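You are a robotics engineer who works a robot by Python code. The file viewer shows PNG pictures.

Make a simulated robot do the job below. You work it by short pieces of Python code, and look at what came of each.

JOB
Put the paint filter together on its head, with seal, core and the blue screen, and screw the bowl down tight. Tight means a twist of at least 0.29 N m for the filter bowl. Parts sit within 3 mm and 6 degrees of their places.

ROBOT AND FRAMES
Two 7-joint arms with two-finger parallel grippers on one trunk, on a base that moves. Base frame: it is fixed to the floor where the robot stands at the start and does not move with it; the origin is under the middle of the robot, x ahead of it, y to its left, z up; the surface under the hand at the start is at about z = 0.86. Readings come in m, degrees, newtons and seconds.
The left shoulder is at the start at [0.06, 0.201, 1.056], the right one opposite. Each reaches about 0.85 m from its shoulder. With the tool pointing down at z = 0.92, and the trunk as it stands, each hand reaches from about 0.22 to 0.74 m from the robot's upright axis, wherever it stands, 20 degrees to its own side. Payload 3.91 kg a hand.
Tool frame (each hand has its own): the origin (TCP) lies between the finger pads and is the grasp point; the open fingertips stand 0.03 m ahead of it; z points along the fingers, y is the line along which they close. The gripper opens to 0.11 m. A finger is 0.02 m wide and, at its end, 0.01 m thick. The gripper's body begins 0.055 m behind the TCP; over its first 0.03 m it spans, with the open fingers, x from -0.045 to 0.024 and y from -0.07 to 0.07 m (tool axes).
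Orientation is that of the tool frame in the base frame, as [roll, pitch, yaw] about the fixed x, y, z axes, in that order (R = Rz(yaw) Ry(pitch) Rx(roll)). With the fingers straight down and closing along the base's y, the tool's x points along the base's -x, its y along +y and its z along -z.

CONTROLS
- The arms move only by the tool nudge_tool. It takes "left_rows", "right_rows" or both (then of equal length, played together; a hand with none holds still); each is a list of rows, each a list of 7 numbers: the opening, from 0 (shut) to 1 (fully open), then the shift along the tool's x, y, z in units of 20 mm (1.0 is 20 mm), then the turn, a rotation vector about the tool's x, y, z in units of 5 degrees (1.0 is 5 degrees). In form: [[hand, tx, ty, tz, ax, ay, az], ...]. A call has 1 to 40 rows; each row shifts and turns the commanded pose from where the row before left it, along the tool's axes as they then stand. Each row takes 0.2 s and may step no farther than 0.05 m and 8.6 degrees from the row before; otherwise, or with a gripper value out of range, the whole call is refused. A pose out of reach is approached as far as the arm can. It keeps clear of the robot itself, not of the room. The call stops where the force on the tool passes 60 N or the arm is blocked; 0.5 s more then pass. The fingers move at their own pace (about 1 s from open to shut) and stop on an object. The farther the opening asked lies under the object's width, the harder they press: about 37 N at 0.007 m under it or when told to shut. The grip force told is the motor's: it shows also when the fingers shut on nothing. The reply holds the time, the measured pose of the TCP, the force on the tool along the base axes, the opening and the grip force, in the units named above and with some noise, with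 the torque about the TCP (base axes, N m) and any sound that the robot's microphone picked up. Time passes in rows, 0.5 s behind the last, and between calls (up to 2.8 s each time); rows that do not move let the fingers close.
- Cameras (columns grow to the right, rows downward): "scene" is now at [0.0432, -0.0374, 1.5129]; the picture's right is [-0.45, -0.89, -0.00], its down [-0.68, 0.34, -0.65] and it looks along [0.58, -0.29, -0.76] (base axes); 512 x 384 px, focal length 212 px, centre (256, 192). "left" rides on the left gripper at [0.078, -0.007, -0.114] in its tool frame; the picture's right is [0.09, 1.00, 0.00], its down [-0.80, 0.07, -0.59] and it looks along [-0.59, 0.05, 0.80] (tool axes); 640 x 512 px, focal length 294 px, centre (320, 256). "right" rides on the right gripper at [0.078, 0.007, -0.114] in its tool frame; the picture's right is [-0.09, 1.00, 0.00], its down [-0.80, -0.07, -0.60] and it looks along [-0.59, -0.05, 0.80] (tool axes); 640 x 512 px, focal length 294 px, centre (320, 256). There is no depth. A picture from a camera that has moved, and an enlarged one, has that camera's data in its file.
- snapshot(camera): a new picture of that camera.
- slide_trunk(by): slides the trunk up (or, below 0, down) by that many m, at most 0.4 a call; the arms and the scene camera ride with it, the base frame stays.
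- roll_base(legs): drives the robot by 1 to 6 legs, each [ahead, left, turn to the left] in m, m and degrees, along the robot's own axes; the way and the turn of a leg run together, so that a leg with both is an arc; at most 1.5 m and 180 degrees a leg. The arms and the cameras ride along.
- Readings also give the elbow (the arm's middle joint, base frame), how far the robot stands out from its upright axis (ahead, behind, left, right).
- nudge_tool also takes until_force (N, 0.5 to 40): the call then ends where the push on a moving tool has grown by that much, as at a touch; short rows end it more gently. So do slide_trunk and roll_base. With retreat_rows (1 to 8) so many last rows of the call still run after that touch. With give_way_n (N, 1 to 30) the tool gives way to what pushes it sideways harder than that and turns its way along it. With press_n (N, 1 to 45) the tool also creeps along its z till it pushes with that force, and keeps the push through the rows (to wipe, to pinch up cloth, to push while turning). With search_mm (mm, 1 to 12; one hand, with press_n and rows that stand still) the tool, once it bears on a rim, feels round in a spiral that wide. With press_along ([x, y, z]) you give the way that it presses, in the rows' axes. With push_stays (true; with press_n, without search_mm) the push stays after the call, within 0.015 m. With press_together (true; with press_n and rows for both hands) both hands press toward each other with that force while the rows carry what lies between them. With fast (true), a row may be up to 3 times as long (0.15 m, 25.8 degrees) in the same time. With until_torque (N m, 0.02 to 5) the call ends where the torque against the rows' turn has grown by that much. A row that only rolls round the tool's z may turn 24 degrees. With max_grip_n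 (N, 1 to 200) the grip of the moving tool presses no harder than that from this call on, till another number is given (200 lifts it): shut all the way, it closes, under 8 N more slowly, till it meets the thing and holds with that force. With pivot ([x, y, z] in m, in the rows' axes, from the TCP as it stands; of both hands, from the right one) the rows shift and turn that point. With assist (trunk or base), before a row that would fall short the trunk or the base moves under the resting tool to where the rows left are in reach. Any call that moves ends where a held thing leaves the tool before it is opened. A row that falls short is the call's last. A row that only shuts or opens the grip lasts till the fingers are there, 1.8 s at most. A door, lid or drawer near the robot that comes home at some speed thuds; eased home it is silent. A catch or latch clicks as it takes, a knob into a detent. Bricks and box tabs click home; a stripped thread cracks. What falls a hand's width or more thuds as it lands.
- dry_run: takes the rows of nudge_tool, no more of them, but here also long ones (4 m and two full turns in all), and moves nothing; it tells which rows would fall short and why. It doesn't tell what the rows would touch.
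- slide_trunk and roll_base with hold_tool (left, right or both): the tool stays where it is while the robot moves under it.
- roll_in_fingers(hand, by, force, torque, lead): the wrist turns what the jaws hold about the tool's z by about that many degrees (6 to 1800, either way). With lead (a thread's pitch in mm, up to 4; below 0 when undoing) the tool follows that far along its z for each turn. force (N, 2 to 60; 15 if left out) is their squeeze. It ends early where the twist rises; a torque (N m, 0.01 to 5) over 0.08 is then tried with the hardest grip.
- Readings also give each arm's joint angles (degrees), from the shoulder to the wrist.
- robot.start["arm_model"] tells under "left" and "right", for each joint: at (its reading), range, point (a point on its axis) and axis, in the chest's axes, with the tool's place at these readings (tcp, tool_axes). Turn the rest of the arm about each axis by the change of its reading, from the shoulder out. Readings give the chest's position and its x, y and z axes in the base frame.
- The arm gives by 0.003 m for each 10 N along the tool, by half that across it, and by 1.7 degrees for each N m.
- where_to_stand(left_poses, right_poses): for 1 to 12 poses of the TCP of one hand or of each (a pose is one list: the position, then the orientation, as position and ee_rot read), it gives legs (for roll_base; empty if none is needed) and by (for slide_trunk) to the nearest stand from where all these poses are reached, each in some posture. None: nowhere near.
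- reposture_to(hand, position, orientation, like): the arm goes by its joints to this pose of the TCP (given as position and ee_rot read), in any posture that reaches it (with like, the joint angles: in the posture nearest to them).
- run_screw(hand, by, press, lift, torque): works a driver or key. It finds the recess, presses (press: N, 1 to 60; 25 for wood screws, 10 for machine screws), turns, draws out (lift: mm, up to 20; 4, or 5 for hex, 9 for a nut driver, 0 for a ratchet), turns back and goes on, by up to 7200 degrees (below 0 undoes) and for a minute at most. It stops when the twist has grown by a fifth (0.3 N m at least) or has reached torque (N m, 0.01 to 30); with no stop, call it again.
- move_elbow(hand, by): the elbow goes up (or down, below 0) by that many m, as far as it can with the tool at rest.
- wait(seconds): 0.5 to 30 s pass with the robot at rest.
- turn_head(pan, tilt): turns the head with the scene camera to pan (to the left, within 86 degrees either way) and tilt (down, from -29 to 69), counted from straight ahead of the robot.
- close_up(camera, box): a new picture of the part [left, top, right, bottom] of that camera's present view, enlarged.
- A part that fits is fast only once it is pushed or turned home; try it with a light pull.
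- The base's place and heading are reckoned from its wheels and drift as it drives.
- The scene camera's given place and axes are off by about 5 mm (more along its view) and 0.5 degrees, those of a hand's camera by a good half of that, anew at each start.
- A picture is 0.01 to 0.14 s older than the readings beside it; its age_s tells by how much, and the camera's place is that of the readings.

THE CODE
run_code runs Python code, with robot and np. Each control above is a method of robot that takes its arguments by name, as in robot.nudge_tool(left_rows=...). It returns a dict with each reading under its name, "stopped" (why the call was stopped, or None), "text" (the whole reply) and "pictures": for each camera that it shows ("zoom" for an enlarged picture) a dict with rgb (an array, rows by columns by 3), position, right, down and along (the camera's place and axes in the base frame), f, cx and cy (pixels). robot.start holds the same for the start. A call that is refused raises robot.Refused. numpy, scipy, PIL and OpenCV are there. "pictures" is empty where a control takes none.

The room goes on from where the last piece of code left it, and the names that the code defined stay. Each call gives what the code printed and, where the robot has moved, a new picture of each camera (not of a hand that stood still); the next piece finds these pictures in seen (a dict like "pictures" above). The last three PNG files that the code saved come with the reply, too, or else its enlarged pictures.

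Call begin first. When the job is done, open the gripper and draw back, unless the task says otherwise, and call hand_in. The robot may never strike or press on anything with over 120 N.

Request:
begin()

```text
The code runs in /workdir/runs/start0.
time_s: 0.0
left_position: [0.3056, -0.0495, 1.1959]
left_ee_rot: [179.9, -0.1, -180.0]
left_wrist_force: [0.0, -0.2, -0.1]
left_moment: [0.0, -0.01, -0.01]
left_opening: 0.1099
left_grasp_force: 0.1
left_joint angles: [-58.0, 21.9, -3.7, 81.9, -10.2, 92.7, 55.3]
left_elbow: [0.1281, 0.2076, 1.387]
right_position: [0.3231, -0.4658, 1.1463]
right_ee_rot: [179.9, -0.1, 180.0]
right_wrist_force: [0.4, -0.9, 0.3]
right_moment: [-0.01, -0.03, -0.02]
right_opening: 0.1099
right_grasp_force: 0.1
right_joint angles: [57.2, -2.1, 27.1, 86.3, -16.4, 85.4, -30.2]
right_elbow: [0.0543, -0.3077, 1.3769]
trunk travel left (down, up): [-0.5, 0.09]
robot x, y, heading: [0.0003, 0.0018, 0.3]
stands out: [0.375, 0.287, 0.296, 0.535]
chest position: [0.0022, -0.0013, 1.0557]
chest axes: [[1.0, 0.0, -0.001], [0.0, 1.0, 0.001], [0.001, -0.001, 1.0]]
head pan, tilt: [-26.6, 49.1]
at 0 s; pictures: scene, right, left
```

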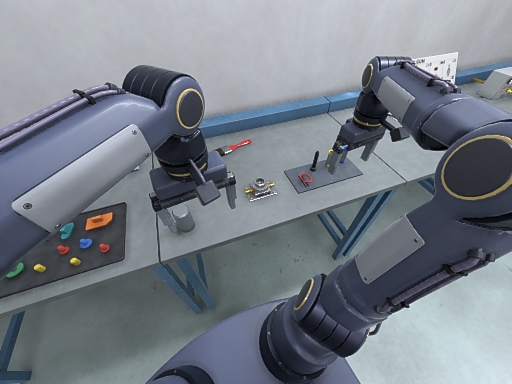

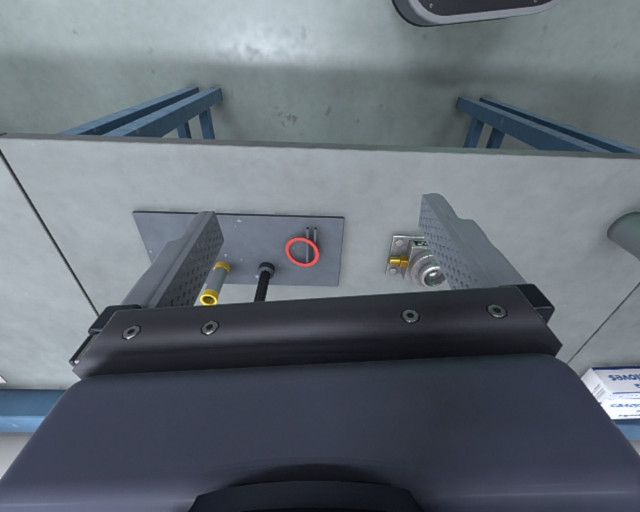

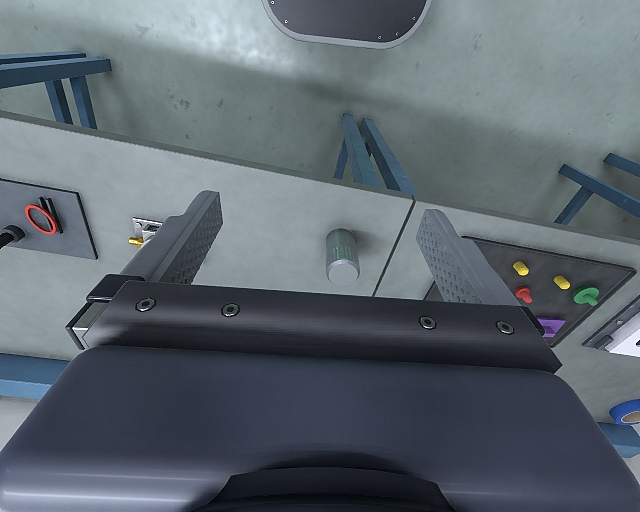

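```python
import json
print(robot.start.keys())
print(robot.start['arm_model'])
for k,v in robot.start['pictures'].items():
    print(k,{a:b for a,b in v.items() if a!='rgb'})
r=robot.close_up(camera='scene',box=[230,125,380,225])
print(r['text'])
r=robot.close_up(camera='right',box=[180,200,350,330])
r=robot.close_up(camera='right',box=[370,210,490,310])
```

```text
dict_keys(['stopped', 'text', 'time_s', 'left_position', 'left_ee_rot', 'left_wrist_force', 'left_moment', 'left_opening', 'left_grasp_force', 'left_joint angles', 'left_elbow', 'right_position', 'right_ee_rot', 'right_wrist_force', 'right_moment', 'right_opening', 'right_grasp_force', 'right_joint angles', 'right_elbow', 'trunk travel left (down, up)', 'robot x, y, heading', 'stands out', 'chest position', 'chest axes', 'head pan, tilt', 'pictures', 'arm_model'])
{'left': {'at': [-57.97, 21.88, -3.69, 81.9, -10.17, 92.7, 55.33], 'range': [[-129.0, 129.0], [-84.0, 118.0], [-147.0, 147.0], [2.0, 152.0], [-164.0, 164.0], [-115.0, 115.0], [-172.0, 172.0]], 'point': [[0.0591, 0.1471, -0.1511], [0.0589, 0.2025, 0.0001], [0.0789, 0.2047, 0.0995], [0.1254, 0.21, 0.3314], [0.1821, 0.128, 0.3362], [0.3026, -0.0463, 0.3465], [0.3027, -0.0464, 0.2765]], 'axis': [[-0.001, 0.3439, 0.939], [0.8479, 0.4981, -0.1815], [-0.1967, -0.0224, -0.9802], [0.8145, 0.5528, -0.1761], [-0.5681, 0.8216, -0.0486], [0.8225, 0.5687, 0.0003], [-0.001, 0.001, 1.0]], 'slides': [False, False, False, False, False, False, False], 'tcp': [0.3028, -0.0465, 0.1415], 'tool_axes': [[-1.0, 0.0001, -0.001], [0.0001, 1.0, -0.001], [0.001, -0.001, -1.0]]}, 'right': {'at': [57.19, -2.06, 27.08, 86.25, -16.37, 85.45, -30.19], 'range': [[-129.0, 129.0], [-84.0, 118.0], [-147.0, 147.0], [2.0, 152.0], [-164.0, 164.0], [-115.0, 115.0], [-172.0, 172.0]], 'point':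 [[0.0591, -0.1453, -0.1508], [0.0589, -0.2003, 0.0005], [0.0569, -0.2321, 0.0968], [0.052, -0.3062, 0.3214], [0.138, -0.3563, 0.3136], [0.3209, -0.4627, 0.297], [0.3209, -0.4627, 0.227]], 'axis': [[0.001, 0.342, -0.9397], [0.8403, 0.5092, 0.1861], [-0.0204, -0.3133, 0.9494], [0.5015, 0.8183, 0.2809], [0.8617, -0.5013, -0.0781], [0.5029, 0.8644, -0.0001], [0.0011, -0.0008, -1.0]], 'slides': [False, False, False, False, False, False, False], 'tcp': [0.3211, -0.4628, 0.092], 'tool_axes': [[-1.0, 0.0, -0.0011], [0.0, 1.0, -0.0008], [0.0011, -0.0008, -1.0]]}}
scene {'position': array([ 0.0432, -0.0374,  1.5129]), 'right': array([-4.478e-01, -8.941e-01, -4.000e-04]), 'down': array([-0.6767,  0.3393, -0.6535]), 'along': array([ 0.5844, -0.2923, -0.757 ]), 'f': 211.6, 'cx': 256.0, 'cy': 192.0, 'age_s': 0.052}
right {'position': array([ 0.2458, -0.4594,  1.2611]), 'right': array([0.0873, 0.9962, 0.0013]), 'down': array([ 0.8024, -0.0711,  0.5926]), 'along': array([ 0.5904, -0.0507, -0.8054]), 'f': 293.9, 'cx': 320.0, 'cy': 256.0, 'age_s': 0.03}
left {'position': array([ 0.2268, -0.057 ,  1.3117]), 'right': array([-0.088 ,  0.9961,  0.0019]), 'down': array([0.8013, 0.0696, 0.5942]), 'along': array([ 0.5918,  0.0539, -0.8043]), 'f': 293.9, 'cx': 320.0, 'cy': 256.0, 'age_s': 0.047}
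3.41 times; it has an f, cx and cy of its own
at 0 s; pictures: 002_zoom.png, 003_zoom.png, 004_zoom.png
```

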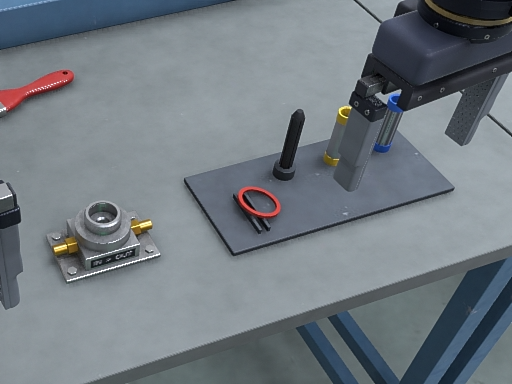

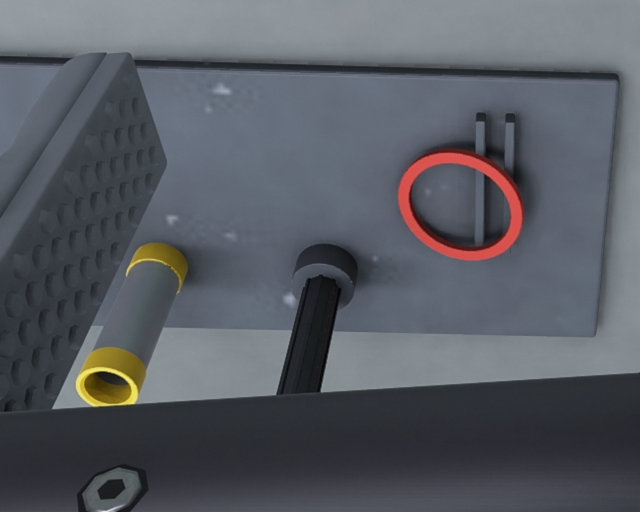

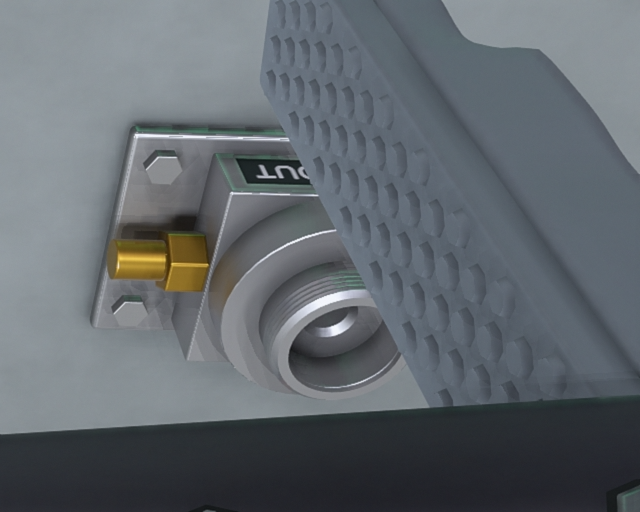

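```python
from scipy.spatial.transform import Rotation as Rot
from PIL import Image, ImageDraw
np.set_printoptions(precision=4,suppress=True)
S={'last':robot.start}
def upd(r):
    if 'left_position' in r or 'right_position' in r:
        S['last']={**S['last'],**r}
    return r
def pose(h):
    r=S['last']
    return np.array(r[h+'_position']),Rot.from_euler('xyz',r[h+'_ee_rot'],degrees=True)
def ray(pic,u,v):
    d=np.array(pic['along'])+np.array(pic['right'])*(u-pic['cx'])/pic['f']+np.array(pic['down'])*(v-pic['cy'])/pic['f']
    return np.array(pic['position']),d/np.linalg.norm(d)
def onz(pic,u,v,z):
    o,d=ray(pic,u,v); return o+d*(z-o[2])/d[2]
def proj(pic,p):
    q=np.array(p)-np.array(pic['position']); z=q@np.array(pic['along'])
    return np.array([pic['cx']+pic['f']*(q@np.array(pic['right']))/z,pic['cy']+pic['f']*(q@np.array(pic['down']))/z]).T
def tri(obs):
    A=np.zeros((3,3));b=np.zeros(3);rs=[]
    for pic,u,v in obs:
        o,d=ray(pic,u,v);M=np.eye(3)-np.outer(d,d);A+=M;b+=M@o;rs.append((o,M))
    p=np.linalg.solve(A,b)
    return p,[float(np.linalg.norm(M@(p-o))) for o,M in rs]
P0=robot.start['pictures']
def cu(cam,box):
    r=robot.close_up(camera=cam,box=[int(round(x)) for x in box]); return r['pictures']['zoom']
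z1=cu('left',[290,210,400,300])
z2=cu('scene',[380,40,500,130])
z3=cu('scene',[130,170,230,245])
print('head',tri([(P0['scene'],260,183),(P0['right'],433,276)]))
print('bowl',tri([(P0['scene'],180,211),(P0['left'],343,271)]))
print('seal',tri([(P0['scene'],306,184),(P0['right'],302.5,252),(P0['left'],41,219)]))
```

```text
head (array([ 0.5536, -0.3086,  0.9061]), [0.005495079445283047, 0.005495079445283318])
bowl (array([0.5033, 0.0027, 0.9672]), [0.001663851573080793, 0.0016638515730805796])
seal (array([ 0.5143, -0.5106,  0.8601]), [0.01854976769983626, 0.01203059371348331, 0.006901228065535025])
at 0 s; pictures: 005_zoom.png, 006_zoom.png, 007_zoom.png
```

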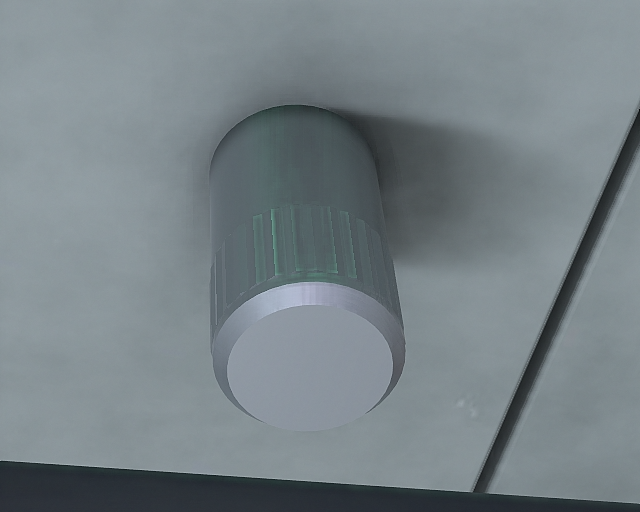

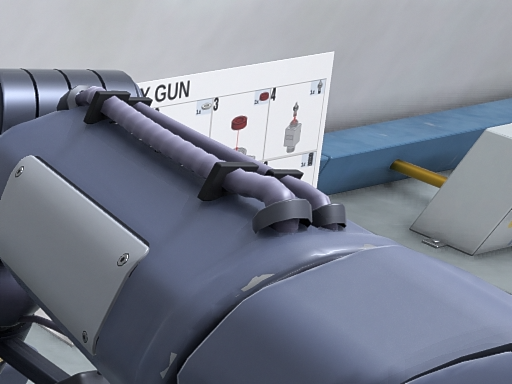

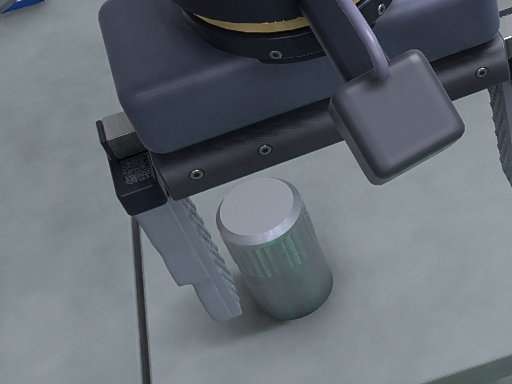

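```python
ims=[]
for pan,tilt in [(-60,25),(-10,25),(40,30),(-26,49)]:
    r=upd(robot.turn_head(pan=pan,tilt=tilt))
    p=r['pictures'].get('scene') or robot.snapshot(camera='scene')['pictures']['scene']
    ims.append(p['rgb'])
im=np.vstack([np.hstack(ims[:2]),np.hstack(ims[2:])])
Image.fromarray(im).save('look.png')
print(r['text'])
```

```text
time_s: 6.3
left_position: [0.3056, -0.0498, 1.1956]
left_ee_rot: [179.9, -0.1, -180.0]
left_wrist_force: [-0.3, 0.1, -0.2]
left_moment: [0.0, 0.03, -0.02]
left_opening: 0.1099
left_grasp_force: 0.0
left_joint angles: [-58.0, 22.0, -3.7, 81.8, -10.1, 92.8, 55.3]
left_elbow: [0.1264, 0.2063, 1.3862]
right_position: [0.3232, -0.4659, 1.1462]
right_ee_rot: [179.9, -0.1, 180.0]
right_wrist_force: [-0.1, -0.3, 0.4]
right_moment: [-0.01, 0.0, 0.01]
right_opening: 0.1099
right_grasp_force: 0.1
right_joint angles: [57.2, -2.0, 27.1, 86.2, -16.4, 85.5, -30.2]
right_elbow: [0.0512, -0.3089, 1.3762]
trunk travel left (down, up): [-0.5, 0.09]
robot x, y, heading: [0.0003, 0.0018, 0.3]
stands out: [0.375, 0.287, 0.296, 0.535]
chest position: [0.0022, -0.0013, 1.0557]
chest axes: [[1.0, 0.0, -0.001], [0.0, 1.0, 0.001], [0.001, -0.001, 1.0]]
head pan, tilt: [-25.9, 49.0]
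at 6 s; pictures: scene, look.png
```

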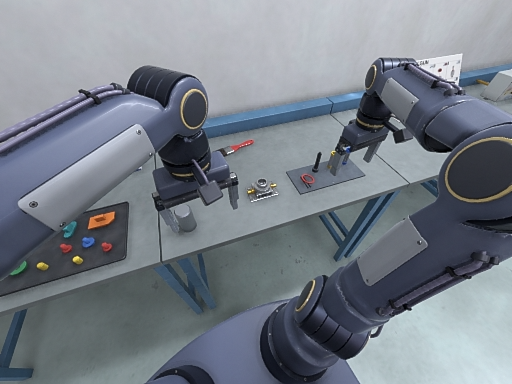

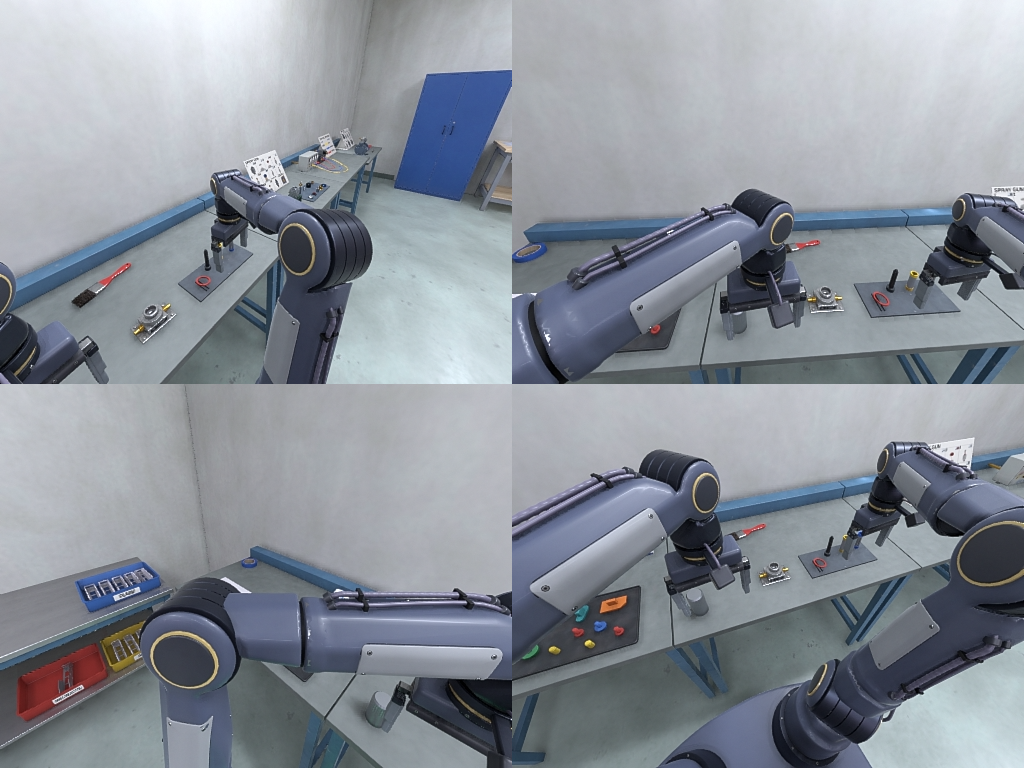

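```python
for u,v in [(0,138),(320,146),(639,158)]: print('edge R',onz(P0['right'],u,v,0.86))
for u,v in [(0,116),(415,199),(639,243)]: print('edge L',onz(P0['left'],u,v,0.86))
print('base front',onz(P0['left'],345,45,0.25),onz(P0['left'],345,45,0.15))
print('leg feet',onz(P0['left'],347,114,0.0),onz(P0['left'],110,62,0.0),onz(P0['right'],460,100,0.0),onz(P0['right'],220,90,0.0))
print('head',onz(P0['right'],433,276,0.91),'seal',onz(P0['right'],302.5,252,0.87),'core',onz(P0['right'],266,272,0.865),'yel',onz(P0['right'],221,269,0.865))
print('bowl',onz(P0['left'],343,271,0.96))
```

```text
edge R [ 0.3123 -0.8843  0.86  ]
edge R [ 0.3591 -0.4688  0.86  ]
edge R [ 0.413  -0.0372  0.86  ]
edge L [ 0.3536 -0.4981  0.86  ]
edge L [0.4273 0.1211 0.86  ]
edge L [0.478  0.5601 0.86  ]
base front [0.2346 0.0195 0.25  ] [0.2353 0.0267 0.15  ]
leg feet [0.4631 0.0774 0.    ] [ 0.3645 -0.8277  0.    ] [0.478  0.0606 0.    ] [ 0.3646 -0.8458  0.    ]
head [ 0.5574 -0.309   0.91  ] seal [ 0.5219 -0.5118  0.87  ] core [ 0.5623 -0.5811  0.865 ] yel [ 0.5489 -0.6572  0.865 ]
bowl [0.5112 0.0045 0.96  ]
at 6 s; pictures: none, as the robot has not moved
```

```python
r=upd(robot.roll_base(legs=[[0,-0.33,0],[0.04,0,-6.5]]))
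print(r['text'])
r=upd(robot.turn_head(pan=-5,tilt=50))
```

```text
time_s: 9.4
left_position: [0.338, -0.4241, 1.196]
left_ee_rot: [179.8, -0.1, 173.3]
left_wrist_force: [-0.2, 0.3, -0.7]
left_moment: [-0.01, 0.01, 0.01]
left_opening: 0.1099
left_grasp_force: 0.2
left_joint angles: [-57.9, 22.0, -3.7, 81.8, -10.1, 92.8, 55.3]
left_elbow: [0.1883, -0.149, 1.387]
right_position: [0.3074, -0.8401, 1.1462]
right_ee_rot: [179.8, 0.0, 173.3]
right_wrist_force: [-0.3, 0.0, -0.6]
right_moment: [-0.01, 0.03, 0.0]
right_opening: 0.1099
right_grasp_force: 0.1
right_joint angles: [57.1, -1.9, 27.1, 86.2, -16.4, 85.5, -30.2]
right_elbow: [0.059, -0.6528, 1.3749]
trunk travel left (down, up): [-0.5, 0.09]
robot x, y, heading: [0.0424, -0.3415, -6.6]
stands out: [0.376, 0.287, 0.296, 0.536]
chest position: [0.041, -0.3404, 1.0569]
chest axes: [[0.9932, -0.1167, -0.0013], [0.1167, 0.9932, 0.0011], [0.0012, -0.0012, 1.0]]
head pan, tilt: [-25.9, 49.0]
at 11 s; pictures: scene, right, left
```

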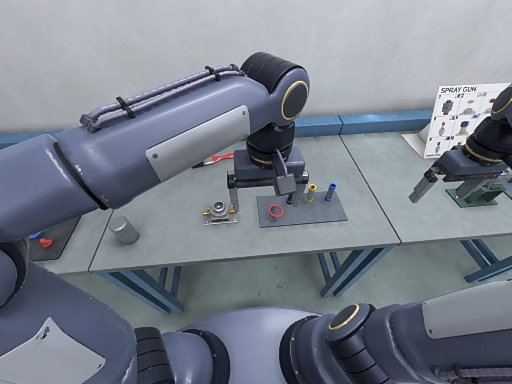

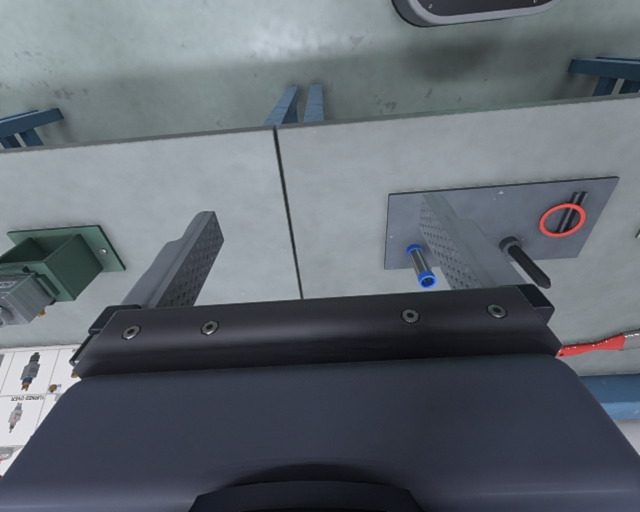

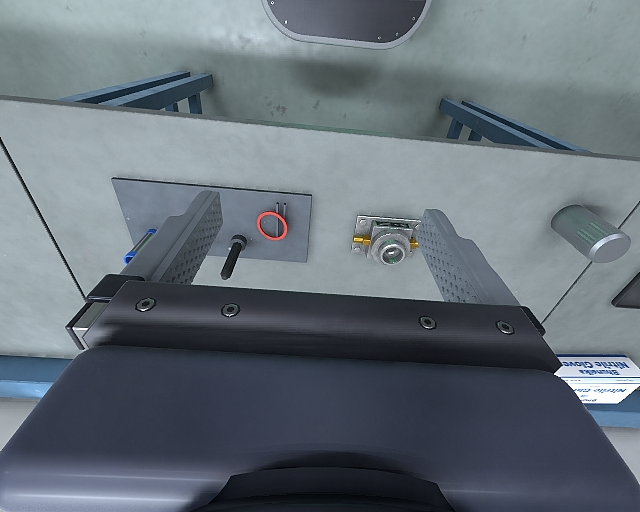

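```python
G={'left':1.0,'right':1.0}
def down(yaw,tilt=0,roll=0):
    # yaw: heading of the camera's look; tilt>0 : fingers point forward (away from camera side)
    return Rot.from_euler('xyz',[180,0,180+yaw],degrees=True)*Rot.from_rotvec(np.radians([roll,-tilt,0]))
def rows_to(p0,R0,p1,R1,g,step=0.03,astep=7.0,n=None):
    d=np.array(p1)-p0; rv=(R0.inv()*R1).as_rotvec()
    if n is None: n=int(max(1,np.ceil(np.linalg.norm(d)/step),np.ceil(np.degrees(np.linalg.norm(rv))/astep)))
    rows=[];R=R0
    for i in range(n):
        t=R.inv().apply(d/n)/0.02; a=np.degrees(rv/n)/5
        rows.append([float(g)]+[float(x) for x in t]+[float(x) for x in a]); R=R*Rot.from_rotvec(rv/n)
    return rows
def brief(r,h):
    s=f"{h} p={r[h+'_position']} rot={r[h+'_ee_rot']} F={r[h+'_wrist_force']} M={r[h+'_moment']} open={r[h+'_opening']} grip={r[h+'_grasp_force']} stop={r['stopped']}"
    extra=[l for l in r['text'].split('\n') if not l.startswith(('time_s','left_','right_','trunk travel','robot x','stands out','chest','head pan'))]
    print(s,' | '.join(extra))
def move(h,p=None,R=None,g=None,step=0.03,astep=7.0,q=False,still=0,**kw):
    p0,R0=pose(h)
    if p is None:p=p0
    if R is None:R=R0
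    if g is not None:G[h]=g
    rows=rows_to(p0,R0,np.array(p,float),R,G[h],step,astep)+[[G[h],0,0,0,0,0,0]]*still
    while rows:
        r=upd(robot.nudge_tool(**{h+'_rows':rows[:40]},**kw)); rows=rows[40:]
        if r['stopped']:break
    if not q or r['stopped']: brief(r,h)
    return r
def snap(c): return robot.snapshot(camera=c)['pictures'][c]
def zoomat(c,p,half=50,pic=None):
    pic=pic or snap(c); u,v=proj(pic,p); H,W=pic['rgb'].shape[:2]
    hw=half;hh=half*H/W
    u=min(max(u,hw),W-hw);v=min(max(v,hh),H-hh)
    return cu(c,[u-hw,v-hh,u+hw,v+hh])
def save(pic,name): Image.fromarray(pic['rgb'] if isinstance(pic,dict) else pic).save(name+'.png')
print('head',onz(seen['left'],393,254,0.91),'seal',onz(seen['left'],272,226,0.87),onz(seen['right'],562,220,0.87))
Y=-6.6
move('left',[0.40,-0.02,1.15],down(Y))
move('right',[0.45,-0.55,1.12],down(Y))
move('right',[0.53,-0.32,1.02],down(Y))
print(S['last']['text'])
```

```text
head [ 0.5543 -0.3073  0.91  ] seal [ 0.5165 -0.5124  0.87  ] [ 0.5206 -0.5088  0.87  ]
left p=[0.4009, -0.0197, 1.1504] rot=[-179.8, -0.1, 173.3] F=[-0.1, -0.5, -0.2] M=[0.02, -0.01, 0.01] open=0.1099 grip=0.1 stop=None left joints allow a turn about the tool's z of: [200.0, -180.0]
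right p=[0.4482, -0.5504, 1.1196] rot=[179.9, 0.0, 173.3] F=[0.6, -0.2, 0.2] M=[-0.01, 0.02, -0.02] open=0.1099 grip=0.1 stop=None right joints allow a turn about the tool's z of: [140.0, -230.0]
right p=[0.53, -0.3175, 1.0202] rot=[-179.9, -0.2, 173.4] F=[-0.8, -0.5, -0.3] M=[0.02, -0.01, 0.01] open=0.1099 grip=0.1 stop=None right joints allow a turn about the tool's z of: [170.0, -240.0]
time_s: 19.5
left_position: [0.4009, -0.019, 1.149]
left_ee_rot: [-179.9, -0.1, 173.3]
left_wrist_force: [0.0, 0.5, 0.5]
left_moment: [-0.01, -0.01, -0.01]
left_opening: 0.1099
left_grasp_force: 0.0
left_joint angles: [-32.2, -10.5, -34.9, 97.9, -26.1, 89.9, -2.5]
left_elbow: [0.0882, 0.0032, 1.359]
right_position: [0.53, -0.3175, 1.0202]
right_ee_rot: [-179.9, -0.2, 173.4]
right_wrist_force: [-0.8, -0.5, -0.3]
right_moment: [0.02, -0.01, 0.01]
right_opening: 0.1099
right_grasp_force: 0.1
right_joint angles: [-16.2, 56.2, 40.5, 69.4, -46.5, 84.0, 60.4]
right_elbow: [0.344, -0.567, 1.2591]
right joints allow a turn about the tool's z of: [170.0, -240.0]
trunk travel left (down, up): [-0.5, 0.09]
robot x, y, heading: [0.0423, -0.3415, -6.6]
stands out: [0.536, 0.287, 0.431, 0.288]
chest position: [0.0416, -0.3388, 1.0541]
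chest axes: [[0.9932, -0.1166, -0.0016], [0.1166, 0.9932, -0.001], [0.0017, 0.0008, 1.0]]
head pan, tilt: [-5.1, 49.9]
at 19 s; pictures: scene, right, left
```

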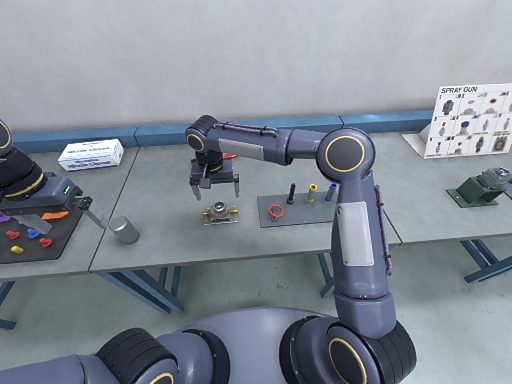

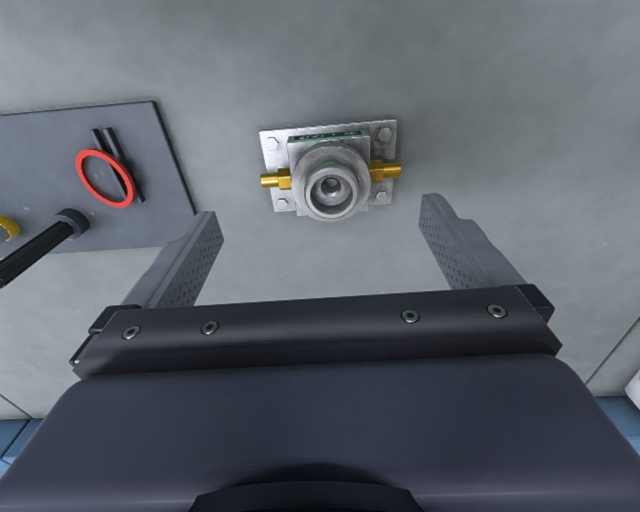

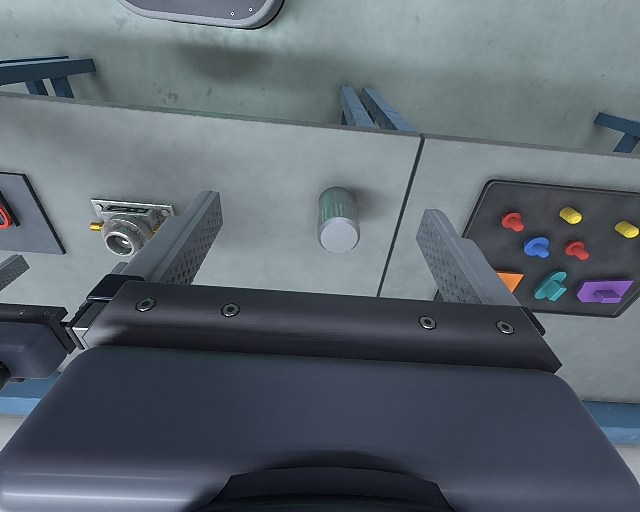

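```python
A1=seen['right']
a=cu('right',[250,110,410,238]); 
b=cu('right',[55,115,175,211])
c=cu('left',[80,190,190,278])
```

```text
at 19 s; pictures: 024_zoom.png, 025_zoom.png, 026_zoom.png
```

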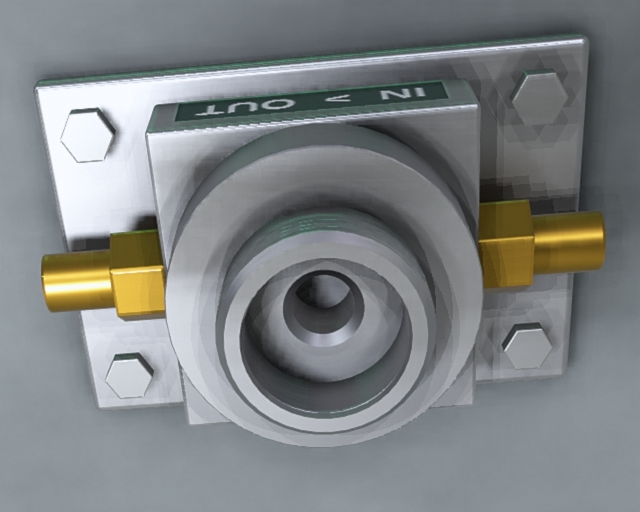

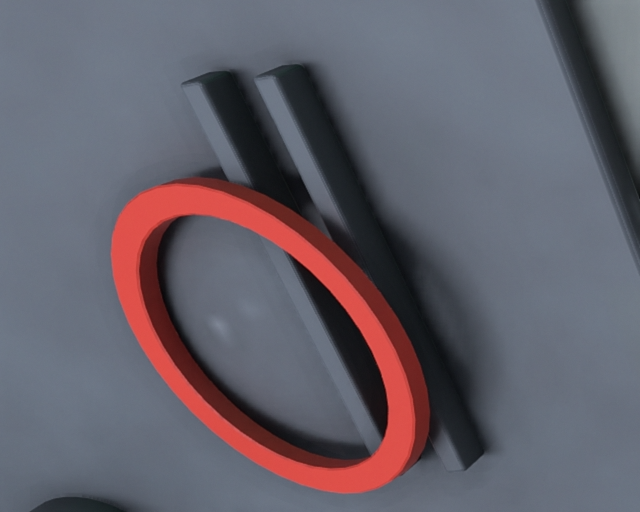

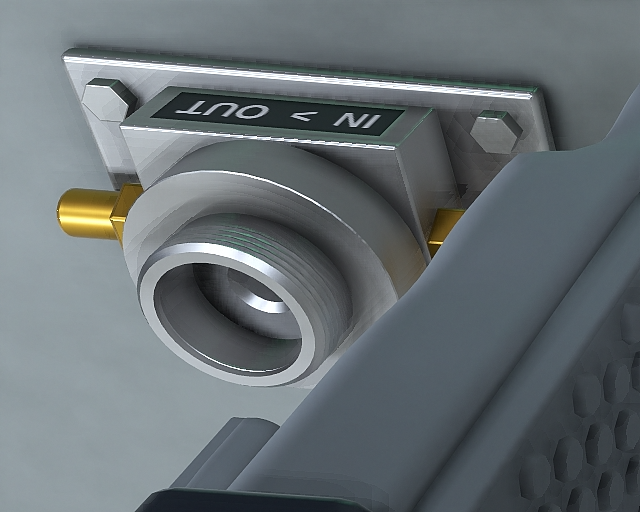

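```python
move('right',[0.50,-0.45,1.06],down(Y),q=True)
move('right',[0.47,-0.56,1.04],down(Y,15))
A2=snap('right')
zoomat('right',[0.519,-0.511,0.87],55,A2)
zoomat('right',[0.562,-0.581,0.91],90,A2)
zoomat('right',[0.545,-0.69,0.90],110,A2)
```

```text
right p=[0.4683, -0.5619, 1.0402] rot=[-179.7, 15.0, 173.5] F=[-0.9, 0.1, 0.4] M=[-0.02, -0.01, 0.01] open=0.1099 grip=0.1 stop=None right joints allow a turn about the tool's z of: [140.0, -230.0]
at 22 s; pictures: scene, right, 030_zoom.png, 031_zoom.png, 032_zoom.png
```

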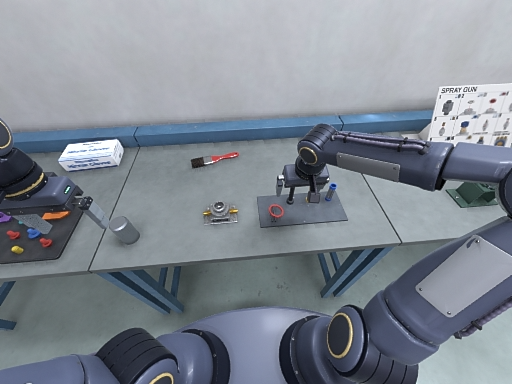

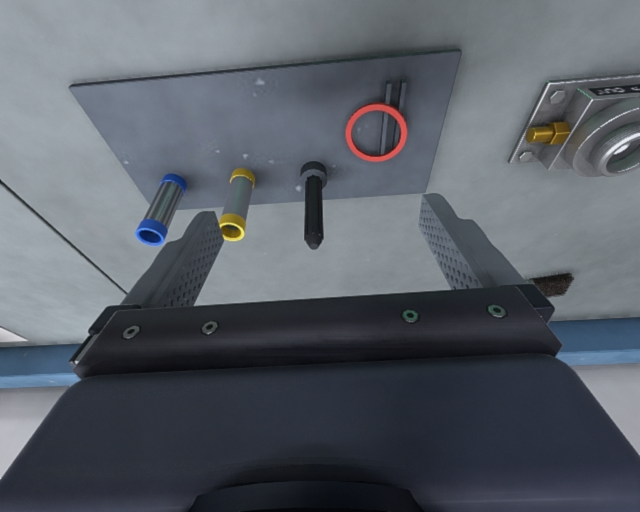

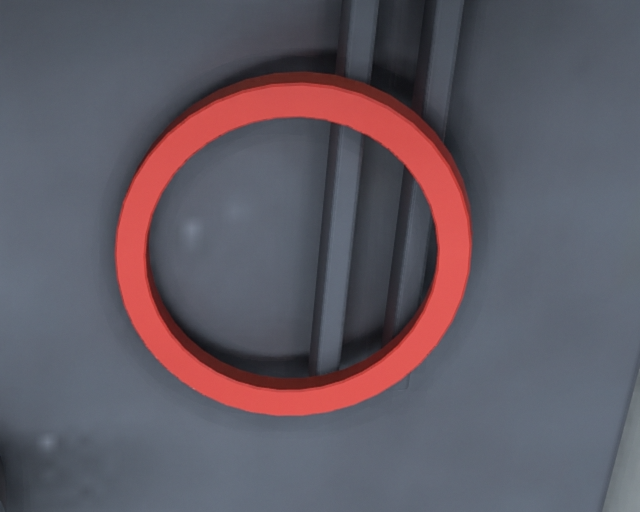

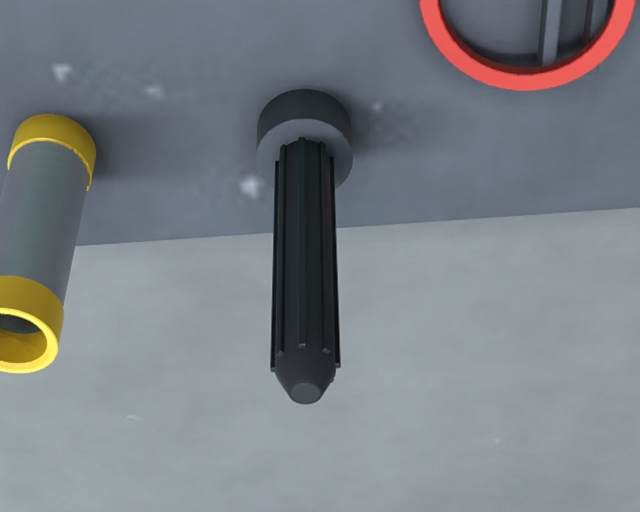

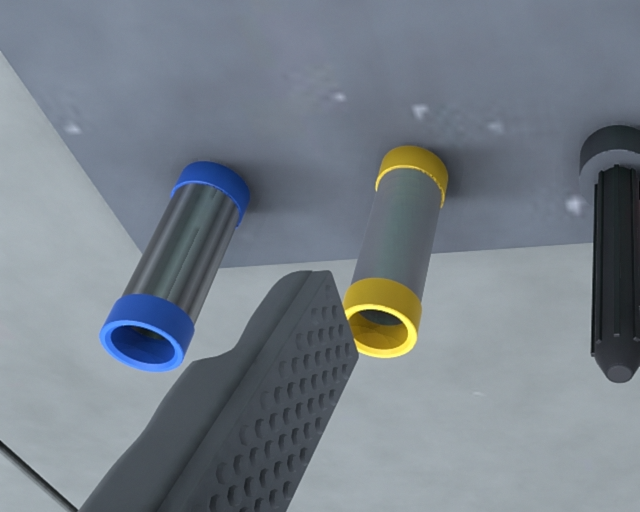

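```python
def view(h,target,R,off,half=None,q=True):
    p=np.array(target)-R.apply(off)
    r=move(h,p,R,q=q,still=2)
    pic=snap(h); pic['tool']=pose(h)
    z=None
    if half:
        z=zoomat(h,target,half,pic); z['tool']=pose(h)
    return pic,z
seal0=np.array([0.519,-0.511,0.87])
VS=[]
for yaw,tilt,off in [(Y,0,[-0.02,0,0.15]),(Y+45,0,[-0.03,0,0.15]),(Y+90,0,[-0.03,0,0.15]),(Y+130,0,[-0.0,0,0.15]),(Y+60,-15,[0.0,0.02,0.15]),(Y,20,[-0.03,0.0,0.16]),(Y-45,0,[-0.03,0,0.15]),(Y-90,0,[-0.01,0,0.15])]:
    pic,z=view('right',seal0,down(yaw,tilt),off,55)
    VS.append((pic,z)); print(yaw,tilt,pose('right')[0],S['last']['right_ee_rot'],S['last']['right_joint angles'])
im=np.vstack([np.hstack([v[1]['rgb'][::2,::2] for v in VS[:4]]),np.hstack([v[1]['rgb'][::2,::2] for v in VS[4:]])])
save(im,'sealviews')
```

```text
-6.6 0 [ 0.4995 -0.5048  1.0205] [-179.6, 0.3, 173.5] [11.0, 37.4, 44.7, 91.1, -44.4, 77.3, 45.9]
38.4 0 [ 0.496  -0.5321  1.0216] [179.8, -0.1, -141.3] [19.5, 38.7, 53.1, 91.6, -48.0, 80.4, 0.0]
83.4 0 [ 0.5167 -0.5402  1.0196] [179.7, 0.3, -96.8] [22.9, 44.9, 60.3, 87.3, -54.4, 85.7, -43.6]
123.4 0 [ 0.5185 -0.511   1.0196] [-179.8, 0.1, -56.6] [20.6, 49.8, 65.2, 86.5, -59.0, 89.1, -78.1]
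53.4 -15 [ 0.5584 -0.4919  1.0157] [-179.9, -15.1, -126.7] [0.3, 55.7, 45.6, 66.3, -56.7, 101.0, -14.4]
-6.6 20 [ 0.4369 -0.5022  1.0085] [-179.9, 20.3, 173.5] [15.0, 20.3, 47.1, 119.5, -56.4, 52.6, 63.8]
-51.6 0 [ 0.4989 -0.4873  1.0216] [-179.8, -0.1, 128.6] [4.8, 36.9, 38.5, 90.0, -40.7, 76.0, 90.4]
-96.6 0 [ 0.5201 -0.503   1.0211] [179.9, 0.0, 83.4] [1.0, 36.9, 30.1, 85.8, -37.1, 74.6, 129.5]
at 39 s; pictures: scene, right, sealviews.png
```

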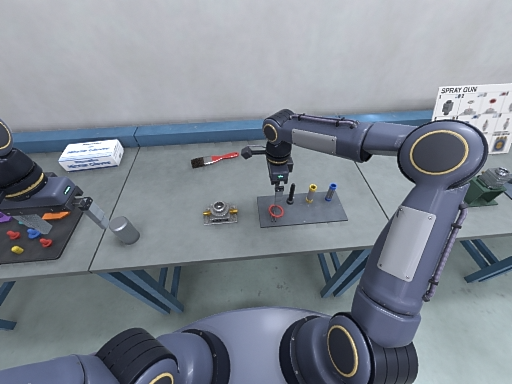

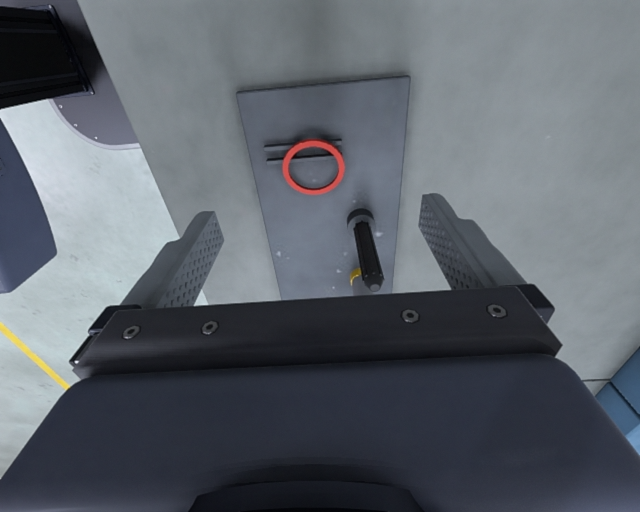

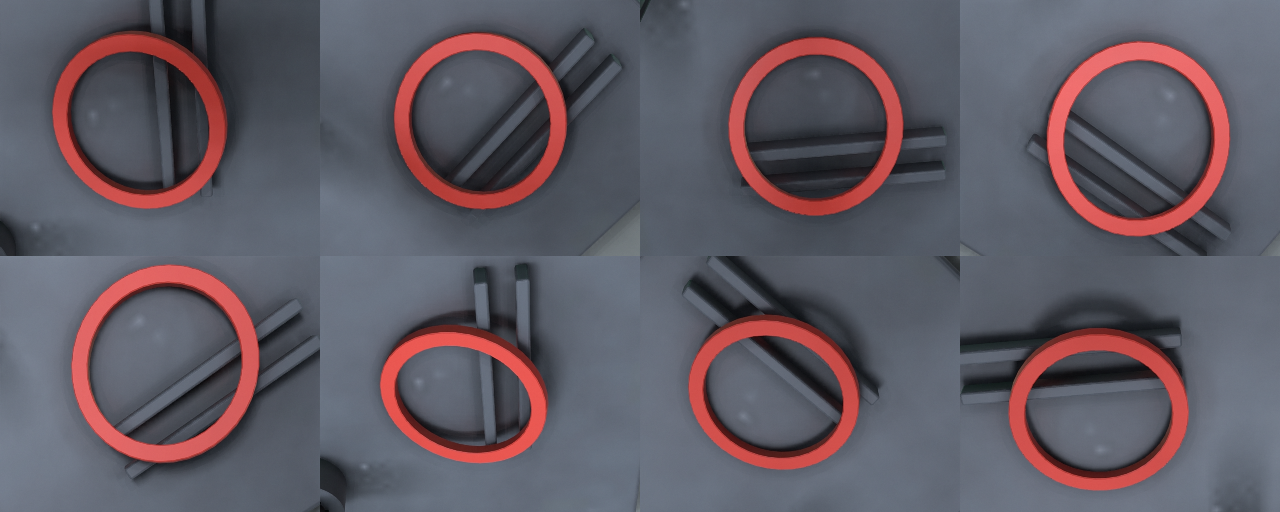

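```python
import cv2
from scipy.optimize import least_squares
def redcont(pic):
    a=pic['rgb'].astype(float)
    s=(a[...,0]-0.5*(a[...,1]+a[...,2]))/(a.sum(2)/3+20)
    s=cv2.GaussianBlur(s,(0,0),1.0)
    m=(s>0.30).astype(np.uint8)
    cs,hi=cv2.findContours(m,cv2.RETR_CCOMP,cv2.CHAIN_APPROX_NONE)
    idx=np.argsort([-cv2.contourArea(c) for c in cs])
    return cs[idx[0]][::8,0,:].astype(float)+0.5,cs[idx[1]][::8,0,:].astype(float)+0.5
def corr(pic,c):
    # c: 6 correction in camera axes (m, rad)
    Rm=np.array([pic['right'],pic['down'],pic['along']]).T
    U,_,Vt=np.linalg.svd(Rm);Rm=U@Vt
    R2=Rm@Rot.from_rotvec(c[3:6]).as_matrix()
    q=dict(pic); q['position']=np.array(pic['position'])+Rm@c[:3]; q['right'],q['down'],q['along']=R2.T
    return q
def rays(pic,uv):
    uv=np.atleast_2d(uv)
    d=pic['along'][None]+np.outer((uv[:,0]-pic['cx'])/pic['f'],pic['right'])+np.outer((uv[:,1]-pic['cy'])/pic['f'],pic['down'])
    return np.array(pic['position']),d
def radial(pic,uv,c,n):
    o,d=rays(pic,uv); t=((c-o)@n)/(d@n); P=o+d*t[:,None]; return np.linalg.norm(P-c,axis=1)
def nrm(a,b):
    n=np.array([a,b,1.0]);return n/np.linalg.norm(n)
CS=[redcont(v[1]) for v in VS]
def ringres(x,pic,co,ci):
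    c=x[:3];n=nrm(x[3],x[4]);Ro,Ri,t=x[5:8]
    ro=np.minimum(radial(pic,co,c+n*t/2,n),radial(pic,co,c-n*t/2,n))
    ri=np.maximum(radial(pic,ci,c+n*t/2,n),radial(pic,ci,c-n*t/2,n))
    return np.r_[ro-Ro,ri-Ri]*1000
def f(x,per=False):
    out=[ringres(x,corr(v[1],x[8:14]),*cs) for v,cs in zip(VS,CS)]
    if per: return out
    return np.r_[np.concatenate(out)/5,x[8:11]/0.003*0.3,x[11:14]/0.005*0.3]
x0=np.r_[seal0,0,-0.25,0.023,0.019,0.004,np.zeros(6)]
s=least_squares(f,x0,x_scale=0.001)
print(s.x[:8],s.x[8:11]*1000,np.degrees(s.x[11:]),[round(float(np.std(o)),2) for o in f(s.x,True)])
xs=s.x.copy()
print({k:v for k,v in VS[0][1].items() if k!='rgb'})
```

```text
[ 0.5127 -0.5145  0.882  -0.0282 -0.2484  0.0279  0.0228  0.0035] [ 2.028   3.3521 -8.747 ] [ 0.2773 -0.0855 -0.2456] [0.72, 0.12, 0.29, 0.12, 0.4, 0.38, 0.31, 0.16]
{'position': array([ 0.4212, -0.4915,  1.1342]), 'right': array([ 0.2007,  0.9796, -0.004 ]), 'down': array([ 0.7851, -0.1584,  0.5988]), 'along': array([ 0.5859, -0.1234, -0.801 ]), 'f': 1709.8, 'cx': 308.4, 'cy': 750.5, 'age_s': 0.028, 'tool': (array([ 0.4995, -0.5048,  1.0205]), Rotation.from_matrix(array([[-0.9936,  0.1132,  0.0044],
                            [ 0.1132,  0.9935, -0.0075],
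                            [-0.0052, -0.007 , -1.    ]])))}
at 39 s; pictures: none, as the robot has not moved
```

```python
for i in range(5):
    r=robot.snapshot(camera='right'); p=r['pictures']['right']
    print(p['position'],p['along'],p['right'],r.get('right_position'),r.get('right_ee_rot'))
for i in range(4):
    r=upd(robot.wait(seconds=0.5)); print(r['right_position'],r['right_ee_rot'],r['right_wrist_force'])
for pic,z in VS:
    p,R=pic['tool']
    print(R.inv().apply(pic['position']-p),R.inv().apply(pic['along']),R.inv().apply(pic['right']), z['position']-pic['position'])
```

```text
[ 0.5362 -0.4263  1.1351] [-0.1223 -0.5816 -0.8043] [ 0.979  -0.2038 -0.0015] None None
[ 0.5362 -0.4263  1.1351] [-0.1223 -0.5816 -0.8043] [ 0.979  -0.2038 -0.0015] None None
[ 0.5362 -0.4263  1.1351] [-0.1223 -0.5816 -0.8043] [ 0.979  -0.2038 -0.0015] None None
[ 0.5362 -0.4263  1.1351] [-0.1223 -0.5816 -0.8043] [ 0.979  -0.2038 -0.0015] None None
[ 0.5362 -0.4263  1.1351] [-0.1223 -0.5816 -0.8043] [ 0.979  -0.2038 -0.0015] None None
[0.5202, -0.5032, 1.0211] [179.9, 0.1, 83.5] [0.4, -0.4, -0.6]
[0.5202, -0.5032, 1.021] [179.9, 0.1, 83.5] [-0.1, -0.1, -0.6]
[0.5202, -0.5032, 1.021] [179.9, 0.1, 83.5] [-0.2, 0.4, -0.2]
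[0.5202, -0.5032, 1.0211] [179.9, 0.1, 83.5] [0.4, -0.3, -0.2]
[ 0.0787  0.0036 -0.1141] [-0.5919 -0.0507  0.8045] [-0.0885  0.996  -0.0025] [0. 0. 0.]
[ 0.0784  0.0061 -0.1146] [-0.5922 -0.0525  0.8042] [-0.0891  0.996  -0.0007] [0. 0. 0.]
[ 0.0798  0.0075 -0.1149] [-0.5918 -0.0523  0.8043] [-0.0903  0.9959 -0.0017] [0. 0. 0.]
[ 0.0794  0.0074 -0.1162] [-0.5922 -0.0531  0.804 ] [-0.0892  0.996  -0.    ] [0. 0. 0.]
[ 0.0805  0.0059 -0.1156] [-0.5921 -0.0525  0.8041] [-0.0897  0.996  -0.001 ] [0. 0. 0.]
[ 0.0766  0.0058 -0.1174] [-0.5915 -0.0527  0.8047] [-0.0884  0.9961  0.0004] [0. 0. 0.]
[ 0.0767  0.0058 -0.1149] [-0.5913 -0.0529  0.8048] [-0.086   0.9964  0.0024] [0. 0. 0.]
[ 0.078   0.0074 -0.114 ] [-0.5918 -0.056   0.8042] [-0.0899  0.9959  0.0032] [0. 0. 0.]
at 41 s; pictures: scene
```

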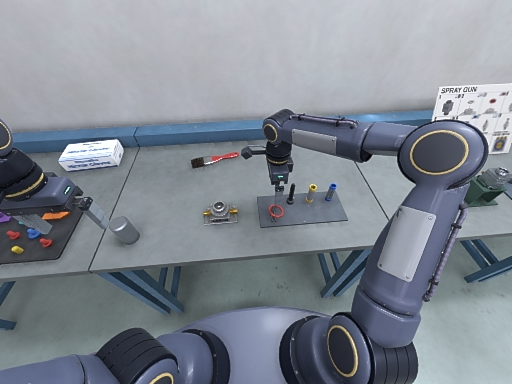

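```python
R=down(Y,0); p=seal0-R.apply([-0.02,0,0.15])
r=move('right',p,R,still=2); print(p, r['pictures'].keys(), r['time_s'])
for i in range(5):
    pic=snap('right')
    r=upd(robot.wait(seconds=0.5)); pp,RR=pose('right')
    print(r['time_s'],r['right_position'],r['right_ee_rot'],r['chest position'],r['right_elbow'],RR.inv().apply(pic['position']-pp))
```

```text
right p=[0.4996, -0.5071, 1.0188] rot=[179.8, -0.1, 173.4] F=[-0.1, 0.1, -0.7] M=[-0.01, -0.01, -0.02] open=0.1099 grip=0.1 stop=None right joints allow a turn about the tool's z of: [140.0, -230.0]
[ 0.4991 -0.5087  1.02  ] dict_keys([]) 43.7
44.2 [0.4997, -0.5069, 1.0189] [179.8, 0.1, 173.2] [0.0417, -0.3402, 1.0559] [0.2637, -0.7049, 1.2857] [ 0.0788  0.0058 -0.1146]
44.7 [0.4997, -0.5069, 1.0189] [179.8, 0.1, 173.1] [0.0417, -0.3402, 1.0559] [0.2637, -0.7049, 1.2857] [ 0.0787  0.006  -0.1146]
45.2 [0.4997, -0.5069, 1.0189] [179.8, 0.1, 173.1] [0.0417, -0.3402, 1.0559] [0.2637, -0.7049, 1.2857] [ 0.0787  0.006  -0.1146]
45.8 [0.4997, -0.5069, 1.0189] [179.8, 0.1, 173.1] [0.0417, -0.3402, 1.0559] [0.2637, -0.7049, 1.2857] [ 0.0787  0.006  -0.1146]
46.3 [0.4997, -0.5069, 1.0189] [179.8, 0.1, 173.1] [0.0417, -0.3402, 1.0559] [0.2637, -0.7049, 1.2857] [ 0.0787  0.006  -0.1146]
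at 46 s; pictures: scene, right
```

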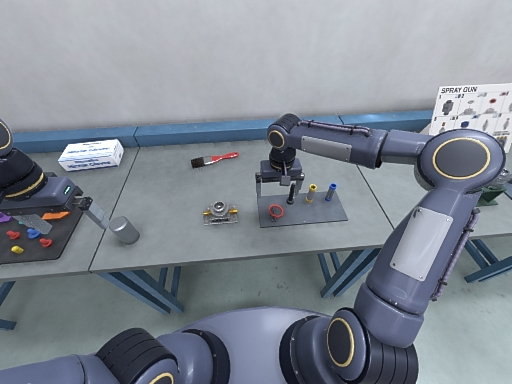

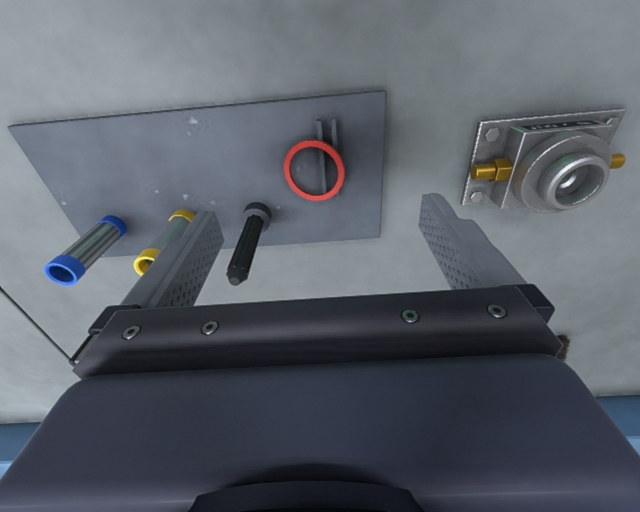

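```python
CAMT={'right':np.array([0.078,0.007,-0.114]),'left':np.array([0.078,-0.007,-0.114])}
al=np.array([-0.5918,-0.0525,0.8043]);ri=np.array([-0.089,0.996,0.0]);ri-=al*(al@ri)/(al@al);al/=np.linalg.norm(al);ri/=np.linalg.norm(ri)
CAMR={'right':np.array([ri,np.cross(al,ri),al]).T}
def fromtool(pic,h='right'):
    p,R=pic['tool'];q=dict(pic);q['position']=p+R.apply(CAMT[h]);q['right'],q['down'],q['along']=(R.as_matrix()@CAMR[h]).T;return q
def f2(x,per=False):
    out=[ringres(x,corr(fromtool(v[1]),x[8:14]),*cs) for v,cs in zip(VS,CS)]
    if per: return out
    return np.r_[np.concatenate(out)/5,x[8:11]/0.003*0.3,x[11:14]/0.005*0.3]
s=least_squares(f2,x0,x_scale=0.001)
print(s.x[:8],s.x[8:11]*1000,np.degrees(s.x[11:]),[round(float(np.std(o)),2) for o in f2(s.x,True)])
```

```text
[ 0.513  -0.5135  0.8763 -0.0274 -0.2405  0.0282  0.0231  0.0035] [ 0.8632 -0.2686 -8.4407] [-0.0402 -0.0372 -0.0202] [0.62, 0.28, 0.75, 0.22, 0.22, 0.22, 0.47, 0.83]
at 46 s; pictures: none, as the robot has not moved
```

```python
def grip(h,g,n=1,**kw):
    G[h]=g
    r=upd(robot.nudge_tool(**{h+'_rows':[[g,0,0,0,0,0,0]]*n},**kw)); brief(r,h); return r
FZ={}
FZ['oL']=cu('right',[160,190,266,275]);FZ['oR']=cu('right',[380,170,486,255])
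save(np.hstack([FZ['oL']['rgb'],FZ['oR']['rgb']]),'fo')
grip('right',0.2,3)
FZ['c']=cu('right',[265,180,371,265]);FZ['copen']=S['last']['right_opening']
save(FZ['c'],'fc')
for k in ['oL','oR','c']: print(k,FZ[k]['f'],FZ[k]['cx'],FZ[k]['cy'])
```

```text
right p=[0.4996, -0.5071, 1.0185] rot=[179.9, -0.3, 173.2] F=[0.8, 1.1, 0.3] M=[0.01, 0.02, 0.0] open=0.0215 grip=0.0 stop=None right joints allow a turn about the tool's z of: [140.0, -230.0]
oL 1770.1 964.5 397.6
oR 1770.1 -360.7 518.0
c 1770.1 332.0 457.8
at 48 s; pictures: scene, right, fo.png, fc.png
```

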